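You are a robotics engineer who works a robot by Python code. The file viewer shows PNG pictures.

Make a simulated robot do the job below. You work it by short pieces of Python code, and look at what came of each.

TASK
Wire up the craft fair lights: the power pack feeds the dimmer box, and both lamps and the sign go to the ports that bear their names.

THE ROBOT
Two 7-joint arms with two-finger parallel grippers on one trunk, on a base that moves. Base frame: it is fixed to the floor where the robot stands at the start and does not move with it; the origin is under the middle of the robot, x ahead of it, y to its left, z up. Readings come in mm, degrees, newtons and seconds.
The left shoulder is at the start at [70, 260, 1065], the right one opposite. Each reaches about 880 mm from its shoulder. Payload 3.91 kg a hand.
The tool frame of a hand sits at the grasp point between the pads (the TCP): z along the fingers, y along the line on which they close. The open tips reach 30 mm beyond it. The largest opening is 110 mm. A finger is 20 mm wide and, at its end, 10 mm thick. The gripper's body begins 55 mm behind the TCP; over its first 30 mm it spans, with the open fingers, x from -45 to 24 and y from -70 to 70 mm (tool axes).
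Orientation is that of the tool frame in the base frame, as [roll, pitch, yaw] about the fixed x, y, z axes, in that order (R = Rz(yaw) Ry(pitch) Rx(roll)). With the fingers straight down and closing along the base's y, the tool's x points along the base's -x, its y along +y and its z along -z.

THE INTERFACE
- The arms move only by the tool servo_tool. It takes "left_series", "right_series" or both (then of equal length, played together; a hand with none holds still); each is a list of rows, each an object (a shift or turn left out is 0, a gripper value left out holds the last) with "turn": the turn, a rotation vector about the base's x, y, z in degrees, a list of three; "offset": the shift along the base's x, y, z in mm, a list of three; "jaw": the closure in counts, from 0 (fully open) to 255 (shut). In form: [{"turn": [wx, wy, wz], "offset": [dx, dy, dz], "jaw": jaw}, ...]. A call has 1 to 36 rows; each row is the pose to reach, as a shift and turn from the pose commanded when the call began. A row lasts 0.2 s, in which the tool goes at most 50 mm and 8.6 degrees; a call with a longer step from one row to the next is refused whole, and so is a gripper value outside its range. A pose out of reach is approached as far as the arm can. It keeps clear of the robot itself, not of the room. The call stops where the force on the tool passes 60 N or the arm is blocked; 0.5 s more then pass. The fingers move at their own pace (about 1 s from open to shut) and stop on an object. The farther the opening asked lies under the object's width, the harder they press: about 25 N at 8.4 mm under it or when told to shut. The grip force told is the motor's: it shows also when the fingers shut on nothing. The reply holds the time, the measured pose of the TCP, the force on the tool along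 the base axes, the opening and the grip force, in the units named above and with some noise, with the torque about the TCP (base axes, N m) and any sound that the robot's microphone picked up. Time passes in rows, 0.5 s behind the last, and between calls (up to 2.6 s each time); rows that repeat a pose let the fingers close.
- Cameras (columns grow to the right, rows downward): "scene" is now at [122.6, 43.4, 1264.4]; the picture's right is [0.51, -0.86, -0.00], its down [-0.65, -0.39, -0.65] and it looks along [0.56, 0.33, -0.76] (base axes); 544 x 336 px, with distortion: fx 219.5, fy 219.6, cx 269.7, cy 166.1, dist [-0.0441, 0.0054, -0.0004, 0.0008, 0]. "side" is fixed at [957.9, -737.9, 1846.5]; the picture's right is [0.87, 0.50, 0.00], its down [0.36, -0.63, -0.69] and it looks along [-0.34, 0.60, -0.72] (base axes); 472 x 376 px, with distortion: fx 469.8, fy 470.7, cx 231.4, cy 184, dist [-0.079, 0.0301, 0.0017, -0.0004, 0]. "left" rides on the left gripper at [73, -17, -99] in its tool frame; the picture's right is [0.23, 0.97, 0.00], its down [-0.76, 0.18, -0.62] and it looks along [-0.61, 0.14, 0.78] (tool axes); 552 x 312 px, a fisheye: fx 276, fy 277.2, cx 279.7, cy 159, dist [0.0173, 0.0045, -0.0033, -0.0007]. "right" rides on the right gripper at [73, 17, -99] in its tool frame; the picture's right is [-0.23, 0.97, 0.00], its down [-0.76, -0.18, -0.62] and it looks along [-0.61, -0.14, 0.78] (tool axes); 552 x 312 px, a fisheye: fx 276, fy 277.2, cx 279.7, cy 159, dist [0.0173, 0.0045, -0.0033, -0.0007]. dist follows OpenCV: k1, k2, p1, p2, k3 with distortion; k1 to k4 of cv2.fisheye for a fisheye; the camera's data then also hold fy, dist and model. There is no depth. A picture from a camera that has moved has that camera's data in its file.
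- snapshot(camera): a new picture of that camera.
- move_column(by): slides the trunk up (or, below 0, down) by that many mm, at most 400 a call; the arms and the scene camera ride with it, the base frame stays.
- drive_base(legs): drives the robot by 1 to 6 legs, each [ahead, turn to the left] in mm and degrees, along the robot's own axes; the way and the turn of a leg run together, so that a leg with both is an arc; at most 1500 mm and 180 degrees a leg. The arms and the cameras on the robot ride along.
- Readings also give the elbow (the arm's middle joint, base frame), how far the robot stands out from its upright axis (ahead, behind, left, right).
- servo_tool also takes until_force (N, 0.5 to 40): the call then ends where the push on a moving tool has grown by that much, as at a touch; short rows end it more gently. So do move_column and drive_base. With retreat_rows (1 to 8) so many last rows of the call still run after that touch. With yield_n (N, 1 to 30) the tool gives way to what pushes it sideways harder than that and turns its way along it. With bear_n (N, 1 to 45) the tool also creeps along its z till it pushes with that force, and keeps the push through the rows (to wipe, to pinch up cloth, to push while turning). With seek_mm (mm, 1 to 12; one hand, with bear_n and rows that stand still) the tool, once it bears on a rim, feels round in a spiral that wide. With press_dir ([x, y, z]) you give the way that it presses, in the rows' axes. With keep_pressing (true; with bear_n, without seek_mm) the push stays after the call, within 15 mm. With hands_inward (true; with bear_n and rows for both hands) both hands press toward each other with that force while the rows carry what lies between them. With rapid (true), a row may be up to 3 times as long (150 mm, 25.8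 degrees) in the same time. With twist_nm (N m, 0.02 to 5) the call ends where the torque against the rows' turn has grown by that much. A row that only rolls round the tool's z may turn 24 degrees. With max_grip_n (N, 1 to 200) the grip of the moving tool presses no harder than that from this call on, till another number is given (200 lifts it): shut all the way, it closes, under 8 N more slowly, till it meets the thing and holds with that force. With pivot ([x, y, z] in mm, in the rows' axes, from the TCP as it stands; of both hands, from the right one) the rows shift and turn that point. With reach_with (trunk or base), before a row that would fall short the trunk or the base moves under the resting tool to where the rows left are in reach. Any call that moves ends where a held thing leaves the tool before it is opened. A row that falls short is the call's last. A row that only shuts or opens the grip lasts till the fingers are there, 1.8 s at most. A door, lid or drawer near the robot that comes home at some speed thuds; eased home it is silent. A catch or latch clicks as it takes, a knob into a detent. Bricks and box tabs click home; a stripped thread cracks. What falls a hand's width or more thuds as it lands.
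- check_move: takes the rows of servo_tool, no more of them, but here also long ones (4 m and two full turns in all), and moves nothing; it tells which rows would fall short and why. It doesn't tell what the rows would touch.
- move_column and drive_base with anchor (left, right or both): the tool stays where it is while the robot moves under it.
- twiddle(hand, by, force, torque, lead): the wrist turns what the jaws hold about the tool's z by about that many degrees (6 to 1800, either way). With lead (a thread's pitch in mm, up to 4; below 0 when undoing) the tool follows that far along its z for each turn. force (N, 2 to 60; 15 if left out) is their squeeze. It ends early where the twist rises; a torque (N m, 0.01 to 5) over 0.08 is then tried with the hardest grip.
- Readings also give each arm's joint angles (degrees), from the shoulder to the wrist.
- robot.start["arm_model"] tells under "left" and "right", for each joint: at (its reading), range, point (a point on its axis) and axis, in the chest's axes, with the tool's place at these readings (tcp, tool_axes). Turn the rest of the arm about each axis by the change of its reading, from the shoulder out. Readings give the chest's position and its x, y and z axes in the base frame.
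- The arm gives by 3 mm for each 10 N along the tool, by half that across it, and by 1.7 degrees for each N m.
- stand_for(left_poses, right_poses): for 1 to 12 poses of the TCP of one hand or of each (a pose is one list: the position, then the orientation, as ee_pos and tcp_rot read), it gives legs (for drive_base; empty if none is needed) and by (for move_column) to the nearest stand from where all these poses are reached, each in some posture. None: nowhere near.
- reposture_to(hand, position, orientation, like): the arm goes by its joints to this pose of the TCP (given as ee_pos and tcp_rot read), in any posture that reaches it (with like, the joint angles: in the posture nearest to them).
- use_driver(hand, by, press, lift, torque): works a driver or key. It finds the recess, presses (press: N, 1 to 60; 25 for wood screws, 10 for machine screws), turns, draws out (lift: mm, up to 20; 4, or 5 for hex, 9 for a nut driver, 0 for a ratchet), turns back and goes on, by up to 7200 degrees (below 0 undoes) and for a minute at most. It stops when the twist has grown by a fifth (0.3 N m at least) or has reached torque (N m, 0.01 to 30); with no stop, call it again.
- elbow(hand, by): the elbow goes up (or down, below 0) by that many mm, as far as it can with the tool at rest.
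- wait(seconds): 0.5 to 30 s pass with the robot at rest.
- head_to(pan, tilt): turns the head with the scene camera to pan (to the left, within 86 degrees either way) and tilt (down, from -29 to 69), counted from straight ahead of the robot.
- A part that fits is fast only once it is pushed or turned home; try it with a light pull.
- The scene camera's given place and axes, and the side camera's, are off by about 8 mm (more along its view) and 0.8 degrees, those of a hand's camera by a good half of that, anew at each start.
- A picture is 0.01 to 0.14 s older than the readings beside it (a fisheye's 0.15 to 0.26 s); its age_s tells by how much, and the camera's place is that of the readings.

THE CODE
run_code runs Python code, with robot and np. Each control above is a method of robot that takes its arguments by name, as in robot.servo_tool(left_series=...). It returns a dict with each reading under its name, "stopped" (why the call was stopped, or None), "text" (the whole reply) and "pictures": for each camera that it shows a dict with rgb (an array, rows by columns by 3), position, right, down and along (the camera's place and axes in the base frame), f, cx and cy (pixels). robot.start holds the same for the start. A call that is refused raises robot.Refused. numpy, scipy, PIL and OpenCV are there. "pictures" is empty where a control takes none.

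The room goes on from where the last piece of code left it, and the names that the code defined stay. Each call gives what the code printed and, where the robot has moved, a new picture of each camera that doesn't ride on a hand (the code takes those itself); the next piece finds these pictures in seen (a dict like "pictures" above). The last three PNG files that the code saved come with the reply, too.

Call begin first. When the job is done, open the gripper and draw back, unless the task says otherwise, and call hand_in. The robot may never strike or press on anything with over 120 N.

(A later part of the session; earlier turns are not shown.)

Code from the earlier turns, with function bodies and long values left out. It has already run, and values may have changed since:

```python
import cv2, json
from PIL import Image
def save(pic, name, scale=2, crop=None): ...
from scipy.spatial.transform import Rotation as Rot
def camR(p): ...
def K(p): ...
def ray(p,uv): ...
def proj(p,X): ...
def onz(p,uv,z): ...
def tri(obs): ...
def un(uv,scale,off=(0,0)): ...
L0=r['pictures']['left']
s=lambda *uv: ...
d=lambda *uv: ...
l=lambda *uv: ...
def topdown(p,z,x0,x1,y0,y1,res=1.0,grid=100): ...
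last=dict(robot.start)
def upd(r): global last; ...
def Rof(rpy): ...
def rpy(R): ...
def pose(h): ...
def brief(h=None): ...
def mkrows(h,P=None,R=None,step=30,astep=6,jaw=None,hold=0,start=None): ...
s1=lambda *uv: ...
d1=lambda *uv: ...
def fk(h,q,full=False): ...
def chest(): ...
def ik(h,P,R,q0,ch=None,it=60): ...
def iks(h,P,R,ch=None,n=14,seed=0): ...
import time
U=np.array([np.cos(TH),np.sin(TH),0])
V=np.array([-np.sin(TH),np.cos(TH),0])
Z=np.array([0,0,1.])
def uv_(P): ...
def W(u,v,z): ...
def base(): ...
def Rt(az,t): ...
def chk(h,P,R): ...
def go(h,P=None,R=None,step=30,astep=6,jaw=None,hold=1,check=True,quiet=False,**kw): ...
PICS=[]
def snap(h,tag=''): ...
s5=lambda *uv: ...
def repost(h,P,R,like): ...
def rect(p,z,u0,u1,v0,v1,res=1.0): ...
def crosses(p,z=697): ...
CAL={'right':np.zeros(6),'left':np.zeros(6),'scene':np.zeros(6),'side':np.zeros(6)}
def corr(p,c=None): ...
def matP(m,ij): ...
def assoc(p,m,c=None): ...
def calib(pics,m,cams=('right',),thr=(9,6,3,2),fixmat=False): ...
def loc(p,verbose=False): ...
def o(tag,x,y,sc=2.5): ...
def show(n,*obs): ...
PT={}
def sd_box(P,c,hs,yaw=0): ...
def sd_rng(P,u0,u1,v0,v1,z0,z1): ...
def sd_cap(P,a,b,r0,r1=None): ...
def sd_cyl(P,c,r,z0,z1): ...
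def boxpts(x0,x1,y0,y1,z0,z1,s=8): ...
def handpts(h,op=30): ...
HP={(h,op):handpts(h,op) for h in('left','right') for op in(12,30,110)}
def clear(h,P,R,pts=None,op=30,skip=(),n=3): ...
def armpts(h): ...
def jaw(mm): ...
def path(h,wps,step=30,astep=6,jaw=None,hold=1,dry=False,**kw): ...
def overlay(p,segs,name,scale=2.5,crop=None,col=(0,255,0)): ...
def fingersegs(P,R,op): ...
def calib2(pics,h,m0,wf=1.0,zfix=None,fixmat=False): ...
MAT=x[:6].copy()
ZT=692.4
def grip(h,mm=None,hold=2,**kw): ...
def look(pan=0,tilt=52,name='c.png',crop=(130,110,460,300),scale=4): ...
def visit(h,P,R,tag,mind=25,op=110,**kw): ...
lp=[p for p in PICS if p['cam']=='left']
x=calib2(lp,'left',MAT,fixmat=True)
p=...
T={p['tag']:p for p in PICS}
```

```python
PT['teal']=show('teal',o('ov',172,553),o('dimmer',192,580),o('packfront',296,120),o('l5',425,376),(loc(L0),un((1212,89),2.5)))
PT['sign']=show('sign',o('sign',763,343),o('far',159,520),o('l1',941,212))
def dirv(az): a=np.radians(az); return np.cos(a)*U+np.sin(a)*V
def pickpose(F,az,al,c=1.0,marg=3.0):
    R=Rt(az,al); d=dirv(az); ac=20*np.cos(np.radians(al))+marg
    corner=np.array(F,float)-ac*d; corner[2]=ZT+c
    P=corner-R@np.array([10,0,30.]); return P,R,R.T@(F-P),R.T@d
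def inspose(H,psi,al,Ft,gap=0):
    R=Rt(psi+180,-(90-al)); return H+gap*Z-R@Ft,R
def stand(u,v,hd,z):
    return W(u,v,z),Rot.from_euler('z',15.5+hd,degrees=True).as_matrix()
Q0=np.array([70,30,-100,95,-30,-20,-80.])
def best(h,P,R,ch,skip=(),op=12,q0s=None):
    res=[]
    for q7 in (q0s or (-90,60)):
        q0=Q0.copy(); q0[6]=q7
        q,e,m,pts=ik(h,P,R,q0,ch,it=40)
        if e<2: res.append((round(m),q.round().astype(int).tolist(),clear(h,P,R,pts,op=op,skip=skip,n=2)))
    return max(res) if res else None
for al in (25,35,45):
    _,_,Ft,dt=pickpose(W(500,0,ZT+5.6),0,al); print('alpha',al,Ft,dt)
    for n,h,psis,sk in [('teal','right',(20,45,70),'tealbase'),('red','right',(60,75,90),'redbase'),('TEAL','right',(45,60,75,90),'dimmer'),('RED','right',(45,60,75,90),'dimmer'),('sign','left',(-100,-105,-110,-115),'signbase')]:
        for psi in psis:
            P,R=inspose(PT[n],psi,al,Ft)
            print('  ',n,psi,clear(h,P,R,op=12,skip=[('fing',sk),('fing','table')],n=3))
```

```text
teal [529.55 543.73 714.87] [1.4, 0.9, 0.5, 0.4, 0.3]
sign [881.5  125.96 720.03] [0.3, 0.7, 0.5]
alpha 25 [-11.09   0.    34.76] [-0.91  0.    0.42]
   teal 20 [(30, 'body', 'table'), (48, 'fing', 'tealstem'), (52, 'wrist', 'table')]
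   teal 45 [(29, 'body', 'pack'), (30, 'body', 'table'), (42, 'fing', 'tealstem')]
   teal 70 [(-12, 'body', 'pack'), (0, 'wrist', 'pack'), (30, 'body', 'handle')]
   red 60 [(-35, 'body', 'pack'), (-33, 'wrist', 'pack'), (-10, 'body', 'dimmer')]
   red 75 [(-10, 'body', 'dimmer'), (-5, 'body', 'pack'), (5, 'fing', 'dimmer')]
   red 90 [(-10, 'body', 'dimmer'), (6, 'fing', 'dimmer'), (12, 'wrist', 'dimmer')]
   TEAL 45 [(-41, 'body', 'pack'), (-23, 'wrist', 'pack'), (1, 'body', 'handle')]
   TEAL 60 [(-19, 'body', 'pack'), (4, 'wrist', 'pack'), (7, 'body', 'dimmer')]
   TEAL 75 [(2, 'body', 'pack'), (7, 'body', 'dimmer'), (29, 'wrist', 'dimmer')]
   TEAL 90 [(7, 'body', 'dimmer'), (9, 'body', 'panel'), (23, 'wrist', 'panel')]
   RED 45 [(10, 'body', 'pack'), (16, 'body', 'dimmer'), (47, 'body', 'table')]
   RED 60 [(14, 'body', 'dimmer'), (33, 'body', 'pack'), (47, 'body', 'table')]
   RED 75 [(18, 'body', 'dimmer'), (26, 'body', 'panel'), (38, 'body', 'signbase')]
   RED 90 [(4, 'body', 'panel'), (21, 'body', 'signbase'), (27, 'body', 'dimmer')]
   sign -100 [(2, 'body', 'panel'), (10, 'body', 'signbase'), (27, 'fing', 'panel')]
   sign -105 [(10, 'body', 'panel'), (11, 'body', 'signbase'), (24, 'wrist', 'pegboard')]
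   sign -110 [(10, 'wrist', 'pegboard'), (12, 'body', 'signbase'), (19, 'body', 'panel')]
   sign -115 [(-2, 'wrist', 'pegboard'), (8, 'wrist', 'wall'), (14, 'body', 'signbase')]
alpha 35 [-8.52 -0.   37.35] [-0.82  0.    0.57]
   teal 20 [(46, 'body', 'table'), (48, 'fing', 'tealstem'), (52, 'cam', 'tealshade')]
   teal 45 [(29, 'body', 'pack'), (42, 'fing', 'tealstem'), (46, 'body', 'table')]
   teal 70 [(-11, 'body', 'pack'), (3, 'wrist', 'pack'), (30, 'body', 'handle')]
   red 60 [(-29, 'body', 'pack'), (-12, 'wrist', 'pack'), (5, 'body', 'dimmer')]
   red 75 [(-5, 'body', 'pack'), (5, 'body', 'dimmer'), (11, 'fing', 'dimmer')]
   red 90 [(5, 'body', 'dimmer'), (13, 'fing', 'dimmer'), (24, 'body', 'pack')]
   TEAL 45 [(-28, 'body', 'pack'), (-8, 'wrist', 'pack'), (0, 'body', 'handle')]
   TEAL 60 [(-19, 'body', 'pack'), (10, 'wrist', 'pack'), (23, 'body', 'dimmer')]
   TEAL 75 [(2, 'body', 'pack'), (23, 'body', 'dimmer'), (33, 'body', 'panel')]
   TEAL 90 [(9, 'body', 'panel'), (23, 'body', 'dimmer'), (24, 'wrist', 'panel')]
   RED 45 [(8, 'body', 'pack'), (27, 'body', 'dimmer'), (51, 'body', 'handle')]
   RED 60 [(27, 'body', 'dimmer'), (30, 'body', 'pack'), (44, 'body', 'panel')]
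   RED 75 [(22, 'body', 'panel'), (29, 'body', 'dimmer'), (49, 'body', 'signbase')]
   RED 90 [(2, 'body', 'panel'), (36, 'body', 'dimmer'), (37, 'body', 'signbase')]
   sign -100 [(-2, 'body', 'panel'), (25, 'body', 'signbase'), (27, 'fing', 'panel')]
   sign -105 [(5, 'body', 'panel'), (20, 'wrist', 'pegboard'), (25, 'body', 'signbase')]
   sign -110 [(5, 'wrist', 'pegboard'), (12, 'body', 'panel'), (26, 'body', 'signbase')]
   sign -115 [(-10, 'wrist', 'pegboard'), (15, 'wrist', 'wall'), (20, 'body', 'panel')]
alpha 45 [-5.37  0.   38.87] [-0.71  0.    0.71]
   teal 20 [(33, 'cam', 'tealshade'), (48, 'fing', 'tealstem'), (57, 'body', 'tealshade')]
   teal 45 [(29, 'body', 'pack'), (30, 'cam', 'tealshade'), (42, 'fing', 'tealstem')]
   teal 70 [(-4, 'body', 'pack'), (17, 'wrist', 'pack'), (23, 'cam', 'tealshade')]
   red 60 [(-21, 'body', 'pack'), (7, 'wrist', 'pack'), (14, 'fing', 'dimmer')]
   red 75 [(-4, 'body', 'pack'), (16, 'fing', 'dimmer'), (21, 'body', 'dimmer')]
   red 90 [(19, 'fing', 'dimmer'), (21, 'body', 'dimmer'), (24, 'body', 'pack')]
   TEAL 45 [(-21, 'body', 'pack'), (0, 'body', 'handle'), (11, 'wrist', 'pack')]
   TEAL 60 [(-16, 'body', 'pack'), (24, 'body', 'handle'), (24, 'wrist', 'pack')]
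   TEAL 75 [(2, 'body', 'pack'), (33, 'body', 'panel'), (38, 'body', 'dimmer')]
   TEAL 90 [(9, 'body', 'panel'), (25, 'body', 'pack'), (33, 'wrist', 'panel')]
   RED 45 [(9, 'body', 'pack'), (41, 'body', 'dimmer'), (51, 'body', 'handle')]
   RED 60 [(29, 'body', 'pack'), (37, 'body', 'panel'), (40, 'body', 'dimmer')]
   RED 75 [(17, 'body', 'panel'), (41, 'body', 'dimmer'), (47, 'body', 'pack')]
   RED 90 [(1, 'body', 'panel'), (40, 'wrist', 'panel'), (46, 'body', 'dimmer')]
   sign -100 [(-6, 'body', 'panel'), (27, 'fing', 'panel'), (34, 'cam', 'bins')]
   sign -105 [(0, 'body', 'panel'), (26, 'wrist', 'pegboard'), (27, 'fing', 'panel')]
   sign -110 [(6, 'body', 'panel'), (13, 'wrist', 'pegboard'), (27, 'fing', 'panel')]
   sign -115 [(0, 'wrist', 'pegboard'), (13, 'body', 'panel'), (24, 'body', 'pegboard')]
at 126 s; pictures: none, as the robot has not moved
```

```python
t0=time.time()
al=28; _,_,Ft,dt=pickpose(W(500,0,ZT+5.6),0,al)
P,R=inspose(PT['sign'],-105,al,Ft)
for st in [(250,330,0,1100),(300,330,0,1100),(300,330,0,1000),(200,330,-30,1100),(250,330,-30,1100),(250,330,-30,1180),(250,300,-20,1100),(200,330,-50,1100),(250,330,-50,1100),(250,330,-50,1200)]:
    print(st,best('left',P,R,stand(*st),skip=[('fing','signbase')],q0s=(-90,)))
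print(time.time()-t0)
al=40; _,_,Ft,dt=pickpose(W(500,0,ZT+5.6),0,al)
for st in [(82,265,0,1215),(82,265,0,1100),(200,300,0,1200),(200,300,0,1100),(260,300,0,1200)]:
    ch=stand(*st); print(st)
    for n,psi,sk in [('teal',35,'tealbase'),('red',87,'redbase'),('TEAL',85,'dimmer'),('RED',70,'dimmer'),('IN',90,'dimmer')]:
        print('   ',n,best('right',*inspose(PT[n],psi,al,Ft),ch,skip=[('fing',sk),('fing','table')],q0s=(-90,)))
    print('    B1',best('right',*pickpose(W(906,-58,ZT+5.6),-33,al)[:2],ch,skip=[('fing','table')],op=30,q0s=(160,-160)))
    print('    C2',best('right',*pickpose(W(880,-215,ZT+5.6),-40,al)[:2],ch,skip=[('fing','table')],op=30,q0s=(160,-160)))
    print('    A',best('right',*pickpose(W(470,200,ZT+5.6),100,al)[:2],ch,skip=[('fing','table')],op=30,q0s=(60,)))
```

```text
(250, 330, 0, 1100) None
(300, 330, 0, 1100) (10, [72, -13, -114, 30, -12, 53, -116], [(8, 'body', 'panel'), (14, 'j5', 'pegboard')])
(300, 330, 0, 1000) (18, [82, -5, -103, 49, -24, 44, -117], [(8, 'body', 'panel'), (14, 'j5', 'pegboard')])
(200, 330, -30, 1100) (46, [72, 32, -101, 55, -15, 42, -121], [(8, 'body', 'panel'), (14, 'j5', 'pegboard')])
(250, 330, -30, 1100) (50, [69, 38, -97, 71, -17, 31, -122], [(8, 'body', 'panel'), (14, 'j5', 'pegboard')])
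(250, 330, -30, 1180) (45, [63, 31, -102, 57, -8, 37, -124], [(8, 'body', 'panel'), (14, 'j5', 'pegboard')])
(250, 300, -20, 1100) (45, [72, 25, -102, 60, -18, 39, -123], [(8, 'body', 'panel'), (14, 'j5', 'pegboard')])
(200, 330, -50, 1100) (52, [60, 66, -91, 79, -9, 33, -120], [(8, 'body', 'panel'), (14, 'j5', 'pegboard')])
(250, 330, -50, 1100) (52, [56, 69, -89, 91, -7, 24, -120], [(8, 'body', 'panel'), (14, 'j5', 'pegboard')])
(250, 330, -50, 1200) (50, [48, 59, -94, 75, 4, 30, -122], [(8, 'body', 'panel'), (14, 'j5', 'pegboard')])
0.253159761428833
(82, 265, 0, 1215)
    teal (5, [45, -18, -105, 66, 4, -58, -102], [(41, 'cam', 'tealshade'), (45, 'body', 'pack')])
    red None
    TEAL (21, [67, -2, -112, 29, -18, 39, -120], [(14, 'body', 'panel'), (18, 'body', 'pack')])
    RED (41, [64, 18, -99, 58, -20, 14, -120], [(27, 'body', 'panel'), (34, 'body', 'dimmer')])
    IN (31, [69, 11, -116, 33, -17, 50, -127], [(9, 'body', 'panel'), (45, 'body', 'signbase')])
    B1 None
    C2 None
    A (43, [51, 36, -91, 98, -41, -3, 37], [(34, 'cam', 'table'), (57, 'body', 'table')])
(82, 265, 0, 1100)
    teal (6, [55, -17, -93, 83, -29, -71, -79], [(41, 'cam', 'tealshade'), (45, 'body', 'pack')])
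    red (18, [76, -5, -106, 38, -27, 32, -117], [(13, 'body', 'dimmer'), (15, 'fing', 'dimmer')])
    TEAL (32, [77, 9, -100, 56, -31, 25, -119], [(14, 'body', 'panel'), (18, 'body', 'pack')])
    RED (48, [73, 25, -93, 76, -30, 7, -113], [(27, 'body', 'panel'), (34, 'body', 'dimmer')])
    IN (40, [80, 21, -107, 57, -30, 39, -127], [(9, 'body', 'panel'), (45, 'body', 'signbase')])
    B1 (25, [70, 11, -73, 27, -39, -43, 113], [(-9, 'wrist', 'panel'), (-7, 'body', 'panel')])
    C2 (28, [70, 24, -75, 30, -40, -37, 115], [(34, 'cam', 'table'), (57, 'body', 'table')])
    A (29, [64, 40, -90, 115, -48, -4, 54], [(34, 'cam', 'table'), (57, 'body', 'table')])
(200, 300, 0, 1200)
    teal (5, [49, -18, -122, 88, 6, -79, -87], [(41, 'cam', 'tealshade'), (45, 'body', 'pack')])
    red (33, [63, 10, -101, 69, -23, 8, -124], [(13, 'body', 'dimmer'), (15, 'fing', 'dimmer')])
    TEAL (45, [64, 22, -99, 80, -24, 7, -125], [(14, 'body', 'panel'), (18, 'body', 'pack')])
    RED (51, [58, 35, -94, 93, -20, -5, -121], [(27, 'body', 'panel'), (34, 'body', 'dimmer')])
    IN (38, [67, 35, -103, 80, -26, 23, -134], [(9, 'body', 'panel'), (45, 'body', 'signbase')])
    B1 (51, [51, 29, -70, 64, -33, -58, 119], [(-9, 'wrist', 'panel'), (-7, 'body', 'panel')])
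    C2 (52, [51, 42, -71, 62, -32, -47, 120], [(34, 'cam', 'table'), (57, 'body', 'table')])
    A (25, [42, 48, -91, 119, -37, -16, 36], [(34, 'cam', 'table'), (57, 'body', 'table')])
(200, 300, 0, 1100)
    teal (6, [44, -17, -95, 100, -41, -91, -69], [(16, 'elbow', 'pack'), (23, 'fore', 'pack')])
    red (37, [70, 14, -95, 83, -32, 3, -116], [(13, 'body', 'dimmer'), (15, 'fing', 'dimmer')])
    TEAL (49, [71, 26, -93, 93, -33, 3, -116], [(14, 'body', 'panel'), (18, 'body', 'pack')])
    RED (39, [66, 40, -89, 105, -30, -9, -110], [(27, 'body', 'panel'), (34, 'body', 'dimmer')])
    IN (45, [74, 40, -96, 92, -35, 19, -127], [(9, 'body', 'panel'), (45, 'body', 'signbase')])
    B1 (22, [56, 32, -58, 75, -62, -65, 134], [(-9, 'wrist', 'panel'), (-7, 'body', 'panel')])
    C2 (30, [58, 47, -66, 74, -54, -52, 133], [(34, 'cam', 'table'), (57, 'body', 'table')])
    A (8, [55, 50, -91, 136, -45, -18, 55], [(34, 'cam', 'table'), (57, 'body', 'table')])
(260, 300, 0, 1200)
    teal (0, [48, -23, -126, 91, -6, -86, -71], [(41, 'cam', 'tealshade'), (45, 'body', 'pack')])
    red (37, [59, 14, -99, 83, -23, -3, -124], [(13, 'body', 'dimmer'), (15, 'fing', 'dimmer')])
    TEAL (47, [60, 26, -97, 93, -24, -3, -125], [(14, 'body', 'panel'), (18, 'body', 'pack')])
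    RED (40, [53, 40, -93, 104, -18, -13, -123], [(27, 'body', 'panel'), (34, 'body', 'dimmer')])
    IN (38, [62, 41, -100, 93, -26, 13, -134], [(9, 'body', 'panel'), (45, 'body', 'signbase')])
    B1 (48, [44, 35, -65, 80, -36, -66, 123], [(-9, 'wrist', 'panel'), (-7, 'body', 'panel')])
    C2 (47, [44, 49, -68, 78, -33, -54, 125], [(34, 'cam', 'table'), (57, 'body', 'table')])
    A (18, [34, 50, -91, 126, -34, -24, 32], [(34, 'cam', 'table'), (57, 'body', 'table')])
at 126 s; pictures: none, as the robot has not moved
```

```python
def rmap(p,u0,u1,v0,v1,res=0.5,z=None,grid=50,name=None):
    im=rect(p,ZT+3 if z is None else z,u0,u1,v0,v1,res)
    for u in np.arange(np.ceil(u0/grid)*grid,u1,grid):
        r_=int(round((u1-u)/res)); cv2.putText(im,str(int(u)),(2,r_+4),0,0.45,(255,255,0),1)
        for v in np.arange(np.ceil(v0/grid)*grid,v1,grid): cv2.drawMarker(im,(int(round((v1-v)/res)),r_),(255,255,0),cv2.MARKER_CROSS,7,1)
    for v in np.arange(np.ceil(v0/grid)*grid,v1,grid): cv2.putText(im,str(int(v)),(int(round((v1-v)/res))-12,14),0,0.45,(255,255,0),1)
    if name: Image.fromarray(im).save(name)
    return im
rmap(loc(T['l5a']),400,620,0,420,0.35,name='a.png'); rmap(loc(T['l5']),400,620,150,570,0.35,z=ZT+5.6,name='b.png')
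```

```text
at 126 s; pictures: a.png, b.png
```

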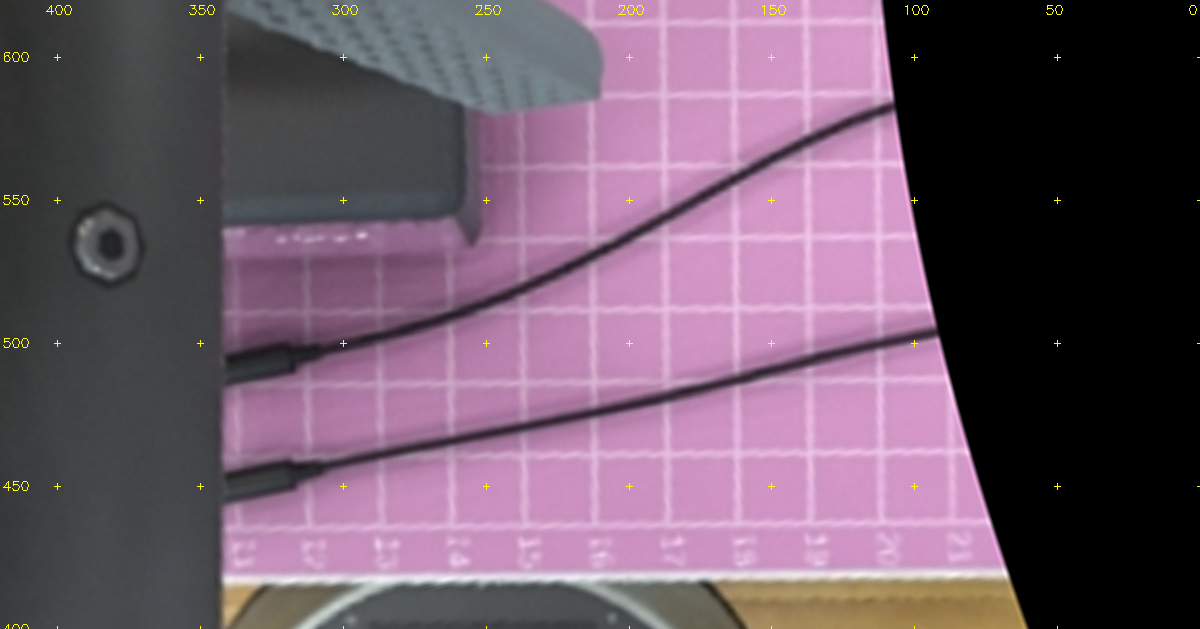

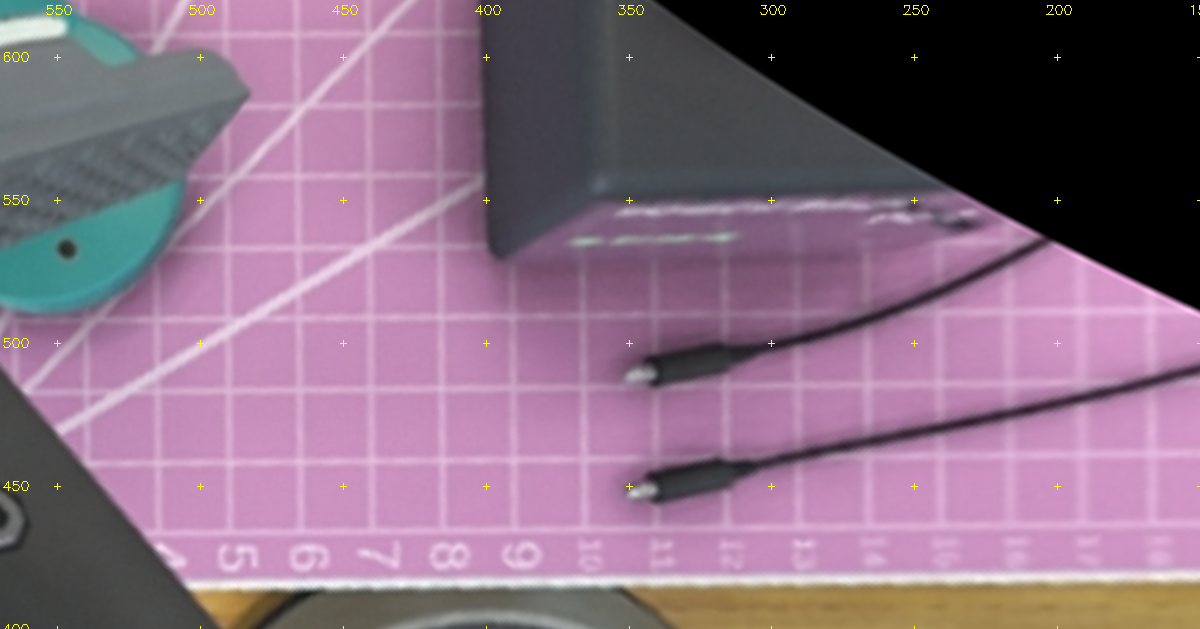

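```python
def settle(h,P,R,tol=0.5,n=3):
    for i in range(n):
        p,Rn=pose(h); e=np.linalg.norm(p-P); ea=np.degrees(Rot.from_matrix(R@Rn.T).magnitude())
        if e<tol and ea<0.3: break
        upd(robot.servo_tool(**{h+'_series':mkrows(h,P,R,hold=1)}))
    p,Rn=pose(h); print('settled',i,uv_(p-P),Rot.from_matrix(Rn@R.T).as_rotvec(degrees=True))
path('left',[(W(440,600,980),Rt(120,-40))])
path('right',[(W(540,0,900),Rt(170,-10)),(W(480,150,830),Rt(110,20)),(W(450,280,790),Rt(85,35))],astep=7,jaw=jaw(26))
F=W(449.2,341.5,ZT+5.6); P,R,Ft,dt=pickpose(F,84,40); print(uv_(P))
print(clear('right',P,R,ik('right',P,R,last['right_joint angles'])[3],skip=[('fing','table')],n=4))
path('right',[(P+25*Z,R)],hold=3)
p=snap('right','hoverA'); overlay(loc(p,True),fingersegs(P,R,26)+[F],'a.png',2.5)
```

```text
left uvz [439.15 596.75 982.  ] F [ 0.4  0.3 -0.2] open 110.1 q [  85   88  -99  139  -41   -1 -105] stop None []
right uvz [451.57 279.7  791.7 ] F [-0.2  1.5 -0.3] open 25.1 q [  60   23 -100  111  -39  -29   71] stop None []
[446.07 311.72 722.81]
[(13, 'body', 'pack'), (34, 'cam', 'table'), (48, 'wrist', 'pack'), (50, 'fing', 'pack')]
right uvz [444.13 311.23 748.5 ] F [ 0.4  0.2 -0.4] open 25.1 q [  51   21 -100  103  -27  -28   59] stop None []
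hoverA 16 dpos uvz [ 0.14  0.43 -0.16] drot [-0.1   0.13 -0.02]
at 134 s; pictures: scene, side, a.png
```

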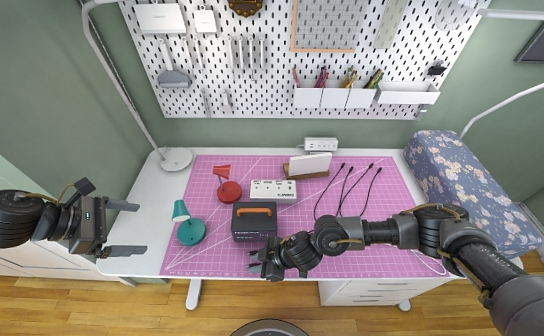

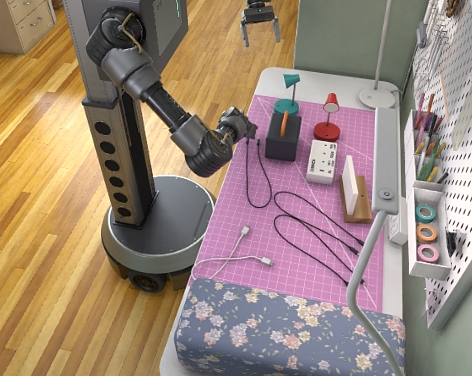

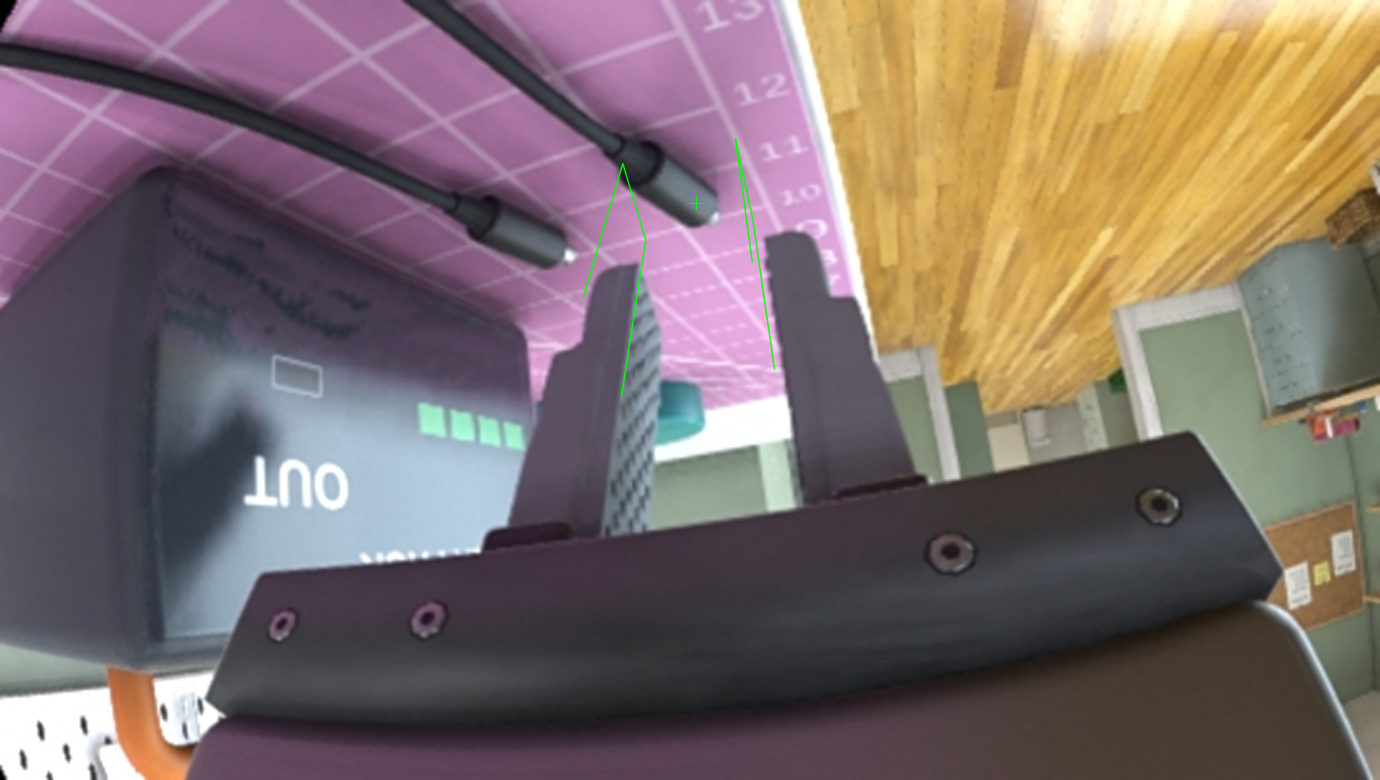

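```python
T={p['tag']:p for p in PICS}
oc=[show('c',o('hoverA',*a),(loc(T['packfront']),un(b,12,(235,30)))) for a,b in [((273,357),(620,540)),((321,367),(418,494)),((322,398),(395,420)),((274,385),(604,457))]]
PT['OUT']=np.mean(oc,0); print(uv_(PT['OUT']))
def pick(h,F,az,al,op=26,marg=3.0,back=0.8):
    P,R,Ft,dt=pickpose(F,az,al,marg=marg)
    path(h,[(P+6*Z,R)],step=15,jaw=jaw(op)); settle(h,P+6*Z,R)
    r=path(h,[(P-6*Z,R)],step=1.0,hold=0,until_force=2.0)
    zt=pose(h)[0][2]; print('touch at corner height',zt-(P[2]-1.0))
    if not r['stopped']: print('NO TOUCH')
    Pn=P.copy(); Pn[2]=zt+back; path(h,[(Pn,R)]); 
    print('err',uv_(pose(h)[0]-Pn))
    grip(h,hold=2)
    Pn,Rn=pose(h); return Rn.T@(F-Pn),Rn.T@dirv(az)
F=W(449.2,341.5,ZT+5.6)-18*dirv(101)+18*dirv(86)
Ft,dt=pick('right',F,86,40); print(Ft,dt)
p=snap('right','gripA'); save(p,'a.png',6,(200,50,380,200))
path('right',[(pose('right')[0]+40*Z,None)],step=15,hold=2)
p=snap('right','gripA2'); save(p,'b.png',6,(200,50,380,200))
```

```text
c [529.5  285.67 731.77] [0.0, 0.0]
c [529.57 300.12 730.98] [0.0, 0.0]
c [528.71 299.34 738.36] [0.1, 0.1]
c [530.52 286.48 737.38] [0.3, 0.3]
[529.57 292.9  734.62]
right uvz [451.48 312.31 727.8 ] F [0.2 0.4 0.3] open 25.1 q [  51   20 -101   98  -26  -23   55] stop None []
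settled 2 [-0.05  0.63  0.69] [-0.38 -0.16  0.04]
right uvz [452.75 311.64 722.4 ] F [-0.3  0.1  0.4] open 25.1 q [  51   19 -102   97  -25  -22   55] stop stopped in row 11 (right hand): the force on the tool changed by as much as was asked; the commanded pose now lies on the row's line, as far along as the tool got []
touch at corner height 0.5907906095652606
right uvz [450.9  311.33 723.3 ] F [-0.2 -0.8 -0.7] open 25.1 q [  50   20 -100   97  -26  -23   54] stop None []
err [-0.9  -0.59  0.1 ]
right open 10.8 gf 24.5 F [ 0.8 -0.6  0.3] stop None
[-7.23 -0.63 38.83] [-0.77  0.01  0.64]
right uvz [450.22 311.51 763.6 ] F [-0.6 -0.4  0. ] open 10.8 q [ 53  21 -98 104 -31 -26  60] stop None []
at 142 s; pictures: scene, side, a.png, b.png
```

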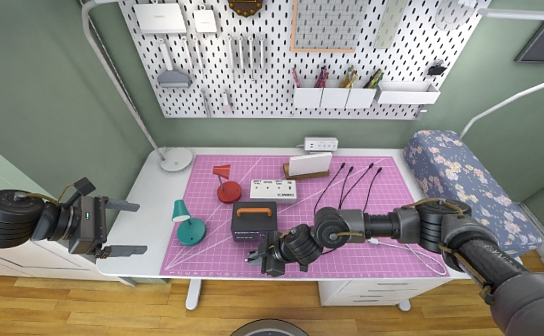

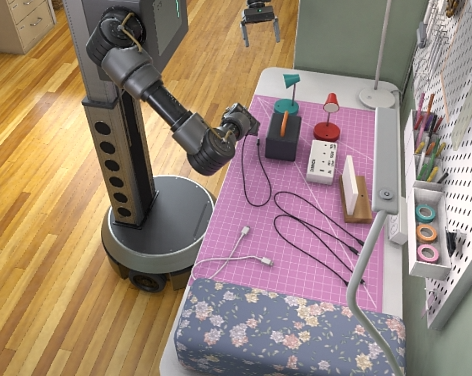

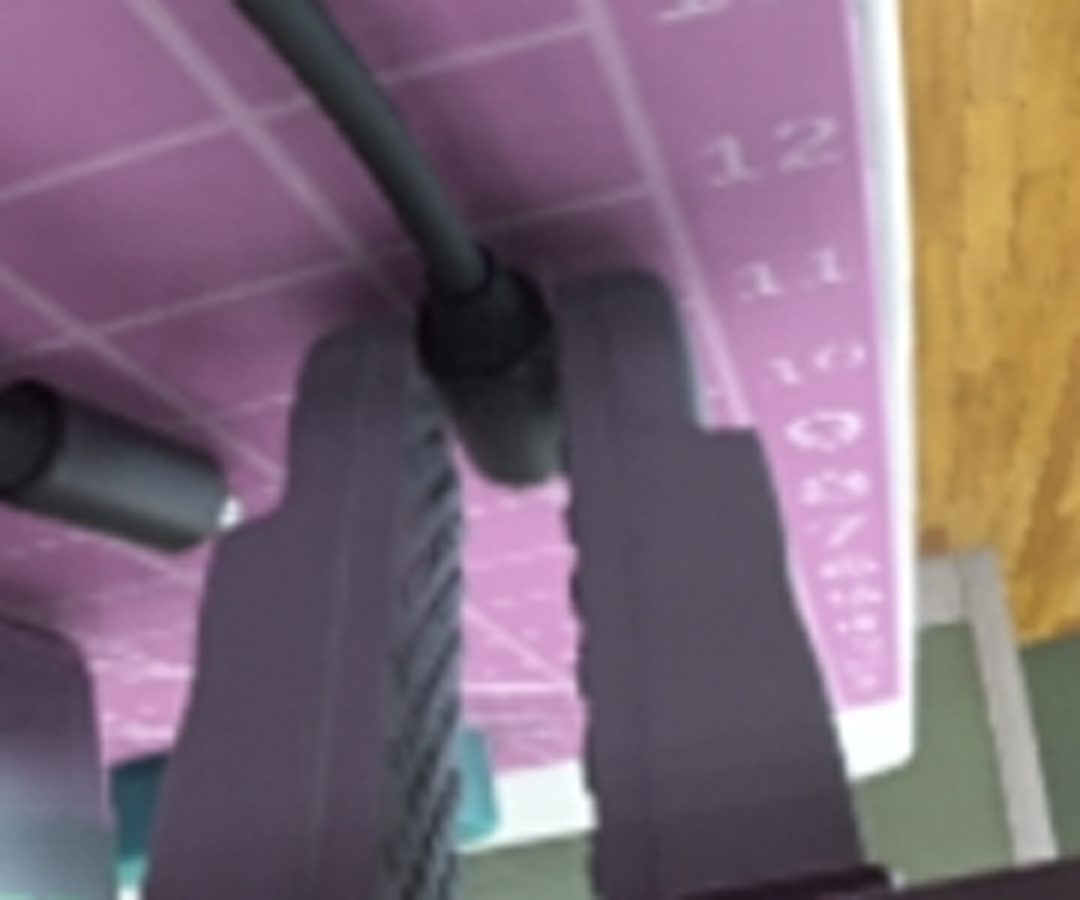

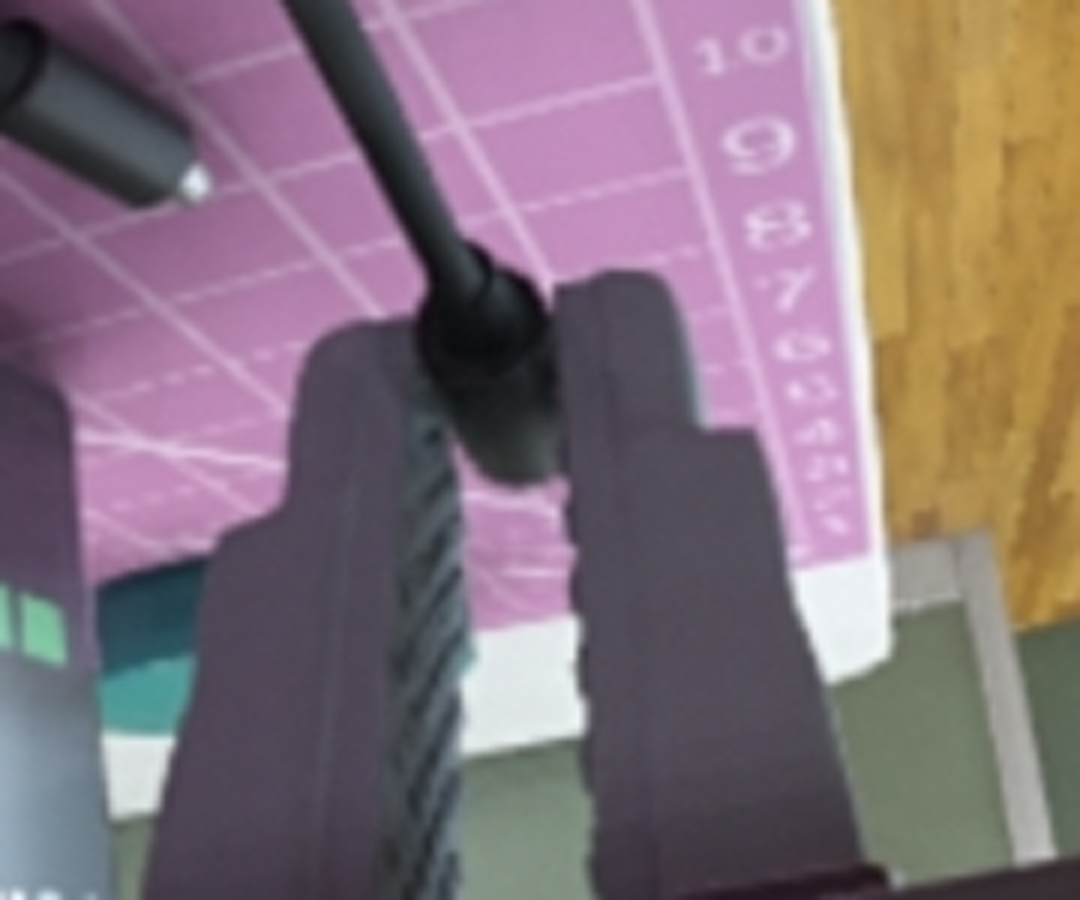

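```python
def Rr(psi,t,rho): return Rt(psi,t)@Rot.from_euler('z',rho,degrees=True).as_matrix()
def plugsegs(P,R,Ft,dt,L=26,r=5.5,tip=8.5):
    Ft=np.array(Ft,float); dt=np.array(dt,float); dt/=np.linalg.norm(dt); e1=np.array([0,1,0.]); e2=np.cross(dt,e1); a=np.linspace(0,2*np.pi,25)[:,None]
    circ=lambda s,rr:(Ft+s*dt+rr*(np.cos(a)*e1+np.sin(a)*e2))@R.T+P
    return [circ(0,r),circ(-L,r),circ(tip,2.2),np.array([Ft-(L+11)*dt,Ft+tip*dt])@R.T+P]
Ft[1]=0; dt[1]=0
path('right',[(W(445,320,880),Rr(80,42,0)),(W(445,330,880),Rr(65,46,-90))],step=20,astep=6)
path('right',[(W(445,350,880),Rr(50,50,-180))],step=20,astep=6,hold=3)
p=snap('right','rolledA'); overlay(corr(p),plugsegs(*p['tcp'],Ft,dt),'a.png',6,(200,50,380,200))
p1=look(name='b.png',crop=(120,150,400,336),scale=4); p2=snap('side'); save(p2,'c.png',4,(160,20,360,240))
```

```text
right uvz [445.43 330.9  879.  ] F [ 0.3 -0.9  0.4] open 10.8 q [  64   18 -102  124  -31  -52    4] stop None []
right uvz [445.9  350.17 881.1 ] F [ 0.5  0.4 -0.2] open 10.8 q [  76    4 -122  124  -16  -70  -65] stop None []
at 150 s; pictures: scene, side, a.png, b.png, c.png
```

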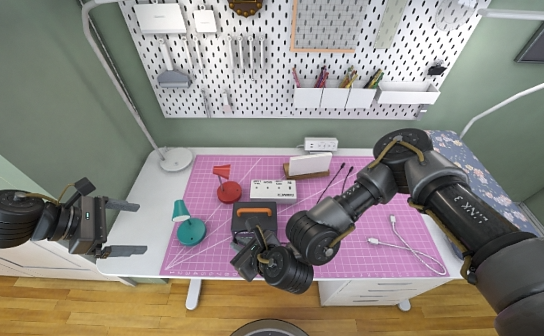

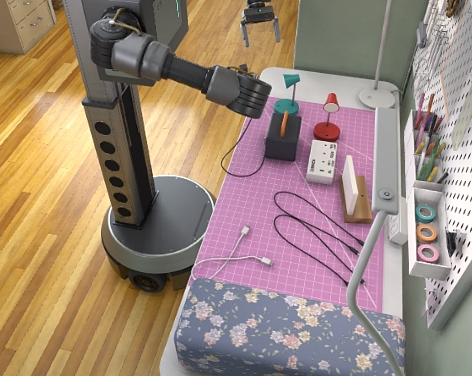

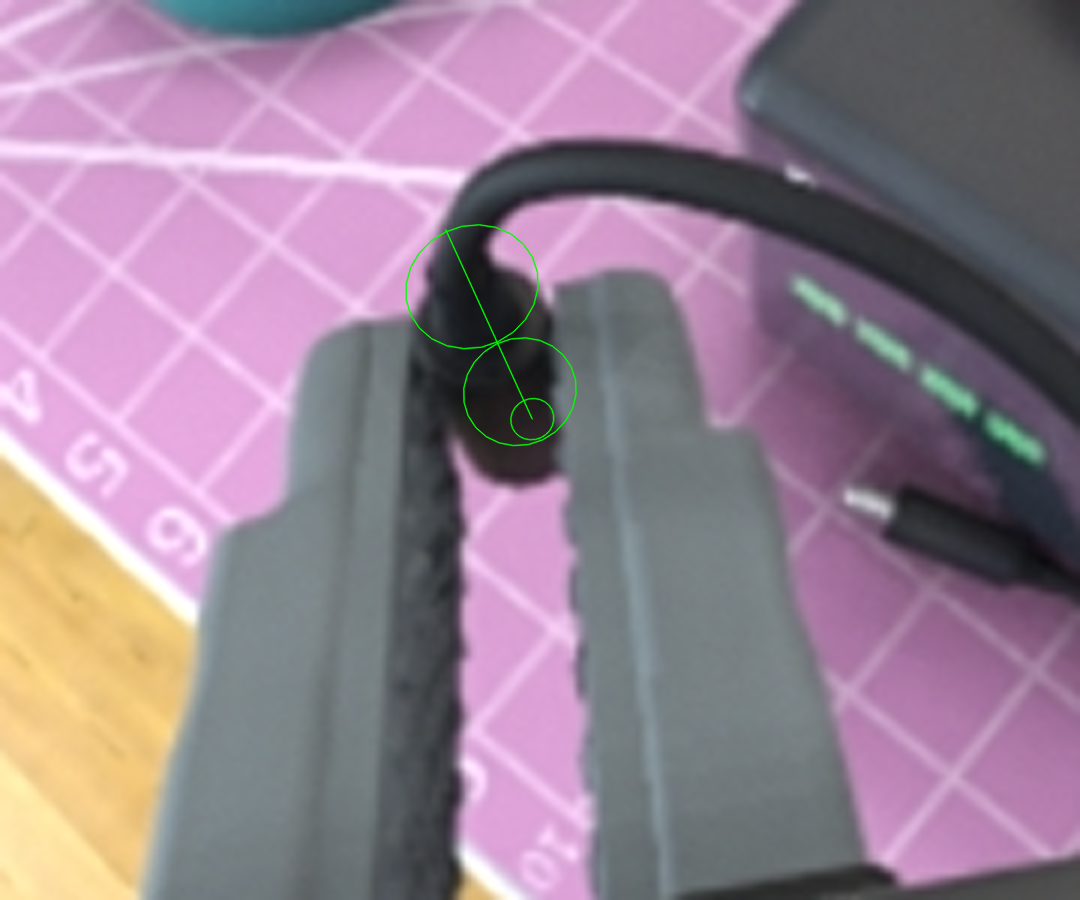

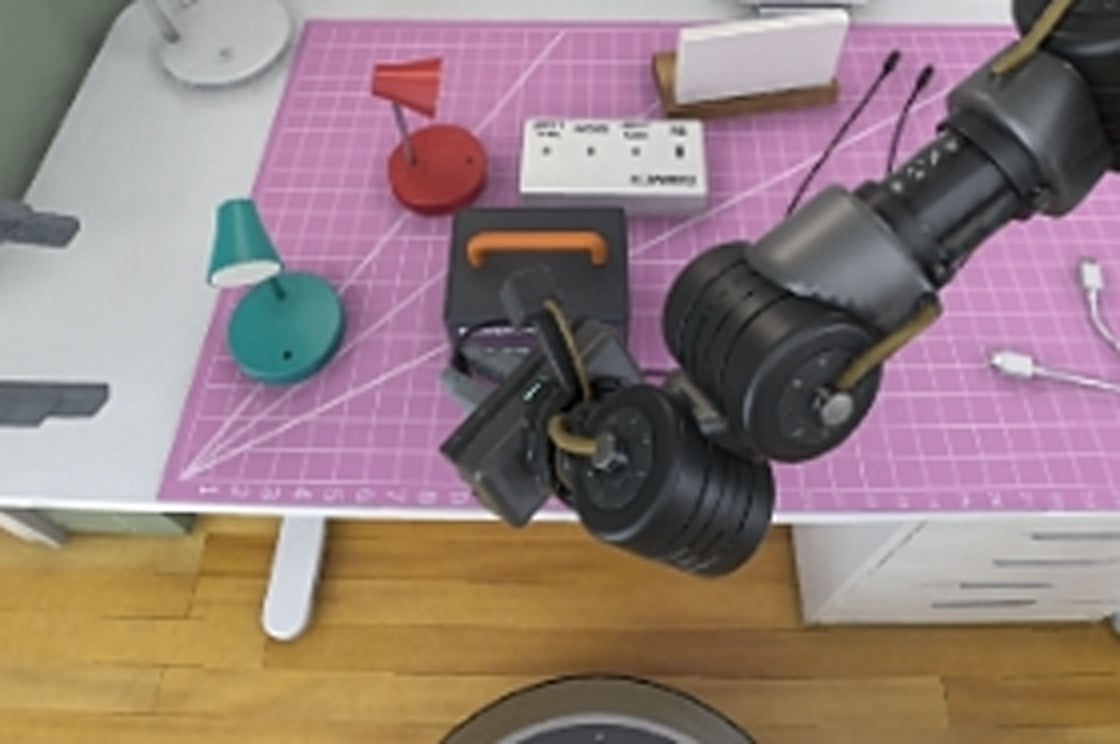

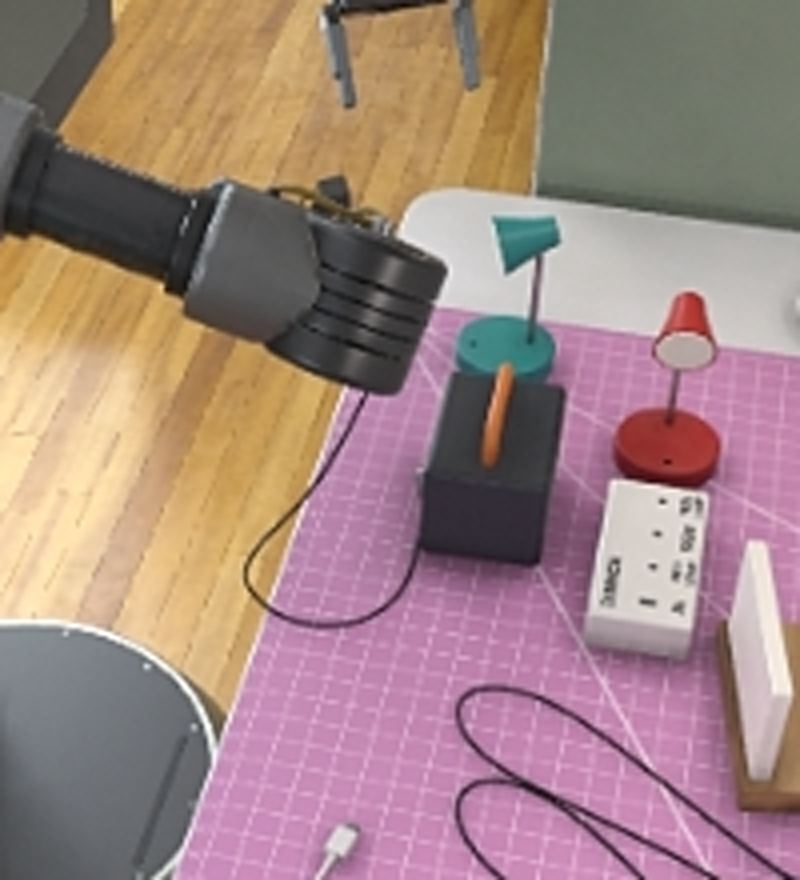

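```python
from scipy.spatial import cKDTree
def camtool(h):
    sg=1 if h=='right' else -1
    M=np.array([[-.228*sg,.974,0],[-.761,-.178*sg,-.6235],[-.607,-.142*sg,.782]]); return np.array([73,17*sg,-99.]),M
def allpts(h,P,R,pts,op=110):
    a=[v@R.T+P for v in HP[h,op].values()]; rad=[np.zeros(len(v)) for v in a]
    if pts is not None:
        b=np.vstack([np.linspace(P-125*R[:,2],pts[5],3),np.linspace(pts[5],pts[4],3),np.linspace(pts[4],pts[3],8),np.linspace(pts[3],pts[1],8)])
        a.append(b); rad.append(np.full(len(b),55.))
    return np.vstack(a),np.concatenate(rad)
def between(A,B):
    best_=1e9
    for ra in (0,55):
        for rb in (0,55):
            a=A[0][A[1]==ra]; b=B[0][B[1]==rb]
            if len(a) and len(b): best_=min(best_,cKDTree(a).query(b)[0].min()-ra-rb)
    return best_
def findview(h,X,azs,els,dist,other,n=120,seed=0,minc=30):
    rs=np.random.RandomState(seed); c0,M=camtool(h); out=[]
    for i in range(n):
        az=rs.uniform(*azs); el=rs.uniform(*els); D=rs.uniform(*dist)
        dv=np.cos(np.radians(el))*dirv(az)+np.sin(np.radians(el))*Z; C=X+D*dv
        ax=np.radians(rs.uniform(-22,22)); ay=np.radians(rs.uniform(-24,-2))
        dc=np.array([np.tan(ax),np.tan(ay),1]); dc/=np.linalg.norm(dc); dtl=M.T@dc
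        R0_=Rot.align_vectors([-dv],[dtl])[0].as_matrix(); R=Rot.from_rotvec(dv*rs.uniform(-np.pi,np.pi)).as_matrix()@R0_
        P=C-R@c0
        c=clear(h,P,R,op=110,n=1)
        if c[0][0]<minc: continue
        q,e,m,pts=ik(h,P,R,last[h+'_joint angles'],it=35)
        if e>2 or m<8: continue
        c=clear(h,P,R,pts,op=110,n=1); b=between(allpts(h,P,R,pts),other)
        if c[0][0]<minc or b<minc: continue
        out.append((round(D),round(az),round(el),round(m),round(b),c,q.round().astype(int).tolist(),P,R))
    return sorted(out,key=lambda o_:o_[0]+o_[2])
PSI=50
P,R=inspose(PT['teal'],PSI,40,Ft,gap=15); q,e,m,pts=ik('right',P,R,last['right_joint angles']); print(q,e,m,clear('right',P,R,pts,op=12,skip=[('fing','tealbase'),('fing','table')]))
vs=findview('left',PT['teal']+10*Z,(PSI+75,PSI+105),(15,45),(170,240),allpts('right',P,R,pts,12),n=300)
for v in vs[:8]: print(v[:7],uv_(v[7]),uv_(v[8][:,2]),uv_(v[8][:,0]))
print(last['left_joint angles'])
```

```text
[  44.95  -11.59 -100.08   70.09   -2.32  -45.25 -111.87] 7.52285602814982e-13 11.405398825065191 [(20, 'body', 'pack'), (42, 'fing', 'tealstem'), (47, 'cam', 'tealshade')]
(218, 130, 25, 24, 40, [(38, 'body', 'table')], [6, 58, -83, 105, 60, 5, -64]) [465.9  588.78 803.73] [ 0.93 -0.37 -0.1 ] [0.38 0.89 0.27]
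(232, 138, 25, 25, 34, [(46, 'fing', 'tealbase')], [47, 69, -92, 119, -31, -17, 44]) [423.23 582.71 770.33] [ 0.19 -0.43 -0.88] [-0.21  0.86 -0.46]
(229, 155, 35, 14, 35, [(31, 'fing', 'table')], [4, 57, -88, 102, 65, -2, -158]) [440.   613.98 761.84] [ 0.94 -0.25 -0.22] [ 0.11 -0.4   0.91]
[79.8, 88.1, -93.4, 138.8, -41.8, -1.3, -104.9]
at 150 s; pictures: none, as the robot has not moved
```

```python
def views2(h,X,azs,other,els=(30,40,50),Ds=(190,210,230,260),minc=28,dps=(-30,-15,0,15,30)):
    c0,M=camtool(h); out=[]
    for az in azs:
      for el in els:
        for D in Ds:
          for dpsi in dps:
            for up in (8,20):
              C=X+D*(np.cos(np.radians(el))*dirv(az)+np.sin(np.radians(el))*Z)
              R=Rt(az+dpsi,-(90-(el+up)+38)); P=C-R@c0
              c=clear(h,P,R,op=110,n=1)
              if c[0][0]<minc: continue
              if between(allpts(h,P,R,None),other)<minc: continue
              q,e,m,pts=ik(h,P,R,last[h+'_joint angles'],it=30)
              if e>2 or m<8: continue
              c=clear(h,P,R,pts,op=110,n=1); b=between(allpts(h,P,R,pts),other)
              if c[0][0]<minc or b<minc: continue
              out.append((D,az,el,dpsi,up,round(m),round(b),c,q.round().astype(int).tolist(),P,R))
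    return sorted(out,key=lambda o_:o_[0]+o_[2])
oth=allpts('right',P,R,pts,12)
vs=views2('left',PT['teal']+10*Z,(140,150),oth)
for v in vs[:10]: print(v[:9],uv_(v[9]))
```

```text
(210, 140, 40, -30, 20, 31, 35, [(42, 'body', 'table')], [35, 67, -104, 96, 16, 32, -141]) [412.38 580.76 755.09]
(210, 150, 40, -30, 20, 32, 31, [(42, 'body', 'table')], [28, 66, -103, 102, 25, 20, -140]) [407.73 559.85 755.09]
(210, 140, 50, -30, 20, 30, 29, [(43, 'fing', 'tealbase')], [40, 71, -101, 105, 2, 20, -142]) [425.65 582.14 771.37]
(230, 150, 30, 30, 20, 13, 33, [(34, 'body', 'table')], [-5, 48, -75, 100, 71, -8, -141]) [438.71 626.32 747.88]
(230, 140, 40, -30, 8, 35, 32, [(56, 'body', 'table')], [31, 66, -105, 94, 28, 42, -137]) [407.62 571.46 783.63]
(230, 140, 40, -30, 20, 30, 48, [(54, 'body', 'table')], [34, 70, -104, 99, 16, 33, -142]) [400.65 590.61 767.94]
(230, 140, 40, -15, 20, 36, 32, [(54, 'body', 'table')], [28, 70, -102, 102, 29, 21, -136]) [417.62 594.44 767.94]
(230, 150, 40, -30, 20, 31, 42, [(54, 'body', 'table')], [28, 69, -103, 105, 26, 21, -141]) [394.47 567.51 767.94]
(230, 140, 50, -30, 20, 29, 42, [(62, 'fing', 'tealbase')], [40, 74, -100, 107, 1, 20, -143]) [415.81 590.4  786.69]
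(230, 150, 50, -30, 20, 30, 29, [(65, 'fing', 'tealbase')], [34, 74, -100, 114, 12, 8, -140]) [409.43 569.94 786.69]
at 150 s; pictures: none, as the robot has not moved
```

```python
def pathclear(h,wps,op=12,skip=(),n=6,other=None):
    pa,Ra=pose(h); q=np.array(last[h+'_joint angles']); worst=[]; mm=99; bb=1e9
    for P,R in wps:
        P=pa if P is None else np.array(P,float); R=Ra if R is None else R
        w=Rot.from_matrix(R@Ra.T).as_rotvec()
        for i in range(1,n+1):
            Pi=pa+(P-pa)*i/n; Ri=Rot.from_rotvec(w*i/n).as_matrix()@Ra
            q,e,m,pts=ik(h,Pi,Ri,q,it=20); mm=min(mm,m if e<2 else -1)
            worst+=clear(h,Pi,Ri,pts,op=op,skip=skip,n=3)
            oh='left' if h=='right' else 'right'; oo=last[oh+'_opening']
            bb=min(bb,between(allpts(h,Pi,Ri,pts,op),allpts(oh,*pose(oh),armpts(oh),110 if oo>40 else 30)))
        pa,Ra=P,R
    seen_={}
    for c in sorted(worst): seen_.setdefault(c[1:],c)
    return list(seen_.values())[:4],'jointmargin',round(mm),'other arm',round(bb)
def safe(h,wps,minc=10,op=12,skip=(),mino=20,**kw):
    c=pathclear(h,wps,op,skip); print(c)
    if c[0][0][0]<minc or c[4]<mino: raise Exception('too near')
    return path(h,wps,**kw)
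P,R=inspose(PT['teal'],PSI,40,Ft,gap=17)
safe('right',[(W(450,460,830),R),(P-35*dirv(PSI)+20*Z,R),(P,R)],skip=[('fing','tealbase'),('fing','table')],step=15)
settle('right',P,R)
v=vs[5]
safe('left',[(v[9]+np.array([0,0,60])-40*U,v[10]),(v[9],v[10])],op=110,minc=25,hold=3,step=20)
p=snap('left','sideA'); pr=snap('right','hovT'); loc(p,True); loc(pr,True)
save(p,'a.png',2.5)
uvc=proj(loc(p),PT['teal']+12*Z).astype(int); cr=(uvc[0]-50,max(0,uvc[1]-50),uvc[0]+50,uvc[1]+40)
overlay(loc(p),plugsegs(*pose('right'),Ft,dt)+fingersegs(*pose('right'),10.8)+[PT['teal']],'b.png',10,cr)
overlay(loc(pr),plugsegs(*pose('right'),Ft,dt)+[PT['teal']],'c.png',6,(200,30,380,180))
```

```text
([(20, 'body', 'pack'), (42, 'fing', 'tealstem'), (49, 'cam', 'tealshade'), (52, 'fing', 'tealshade')], 'jointmargin', 12, 'other arm', 97)
right uvz [511.66 523.71 763.5 ] F [ 0.2  0.1 -0.1] open 10.8 q [  57  -15 -116   71   -7  -45  -86] stop None []
settled 2 [ 0.03 -0.35  0.13] [-0.42  0.05 -0.05]
([(54, 'body', 'table'), (55, 'fing', 'table'), (61, 'fing', 'tealbase'), (88, 'fing', 'tealshade')], 'jointmargin', 7, 'other arm', 33)
left uvz [400.   590.69 771.2 ] F [ 0.6  0.3 -0.5] open 110.1 q [  44   69 -118   99   23   32 -139] stop None []
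sideA 56 dpos uvz [ 0.15  0.33 -1.15] drot [ 0.01  0.05 -0.07]
hovT 32 dpos uvz [1.77 0.39 0.56] drot [ 0.03 -0.01  0.02]
at 159 s; pictures: scene, side, a.png, b.png, c.png
```

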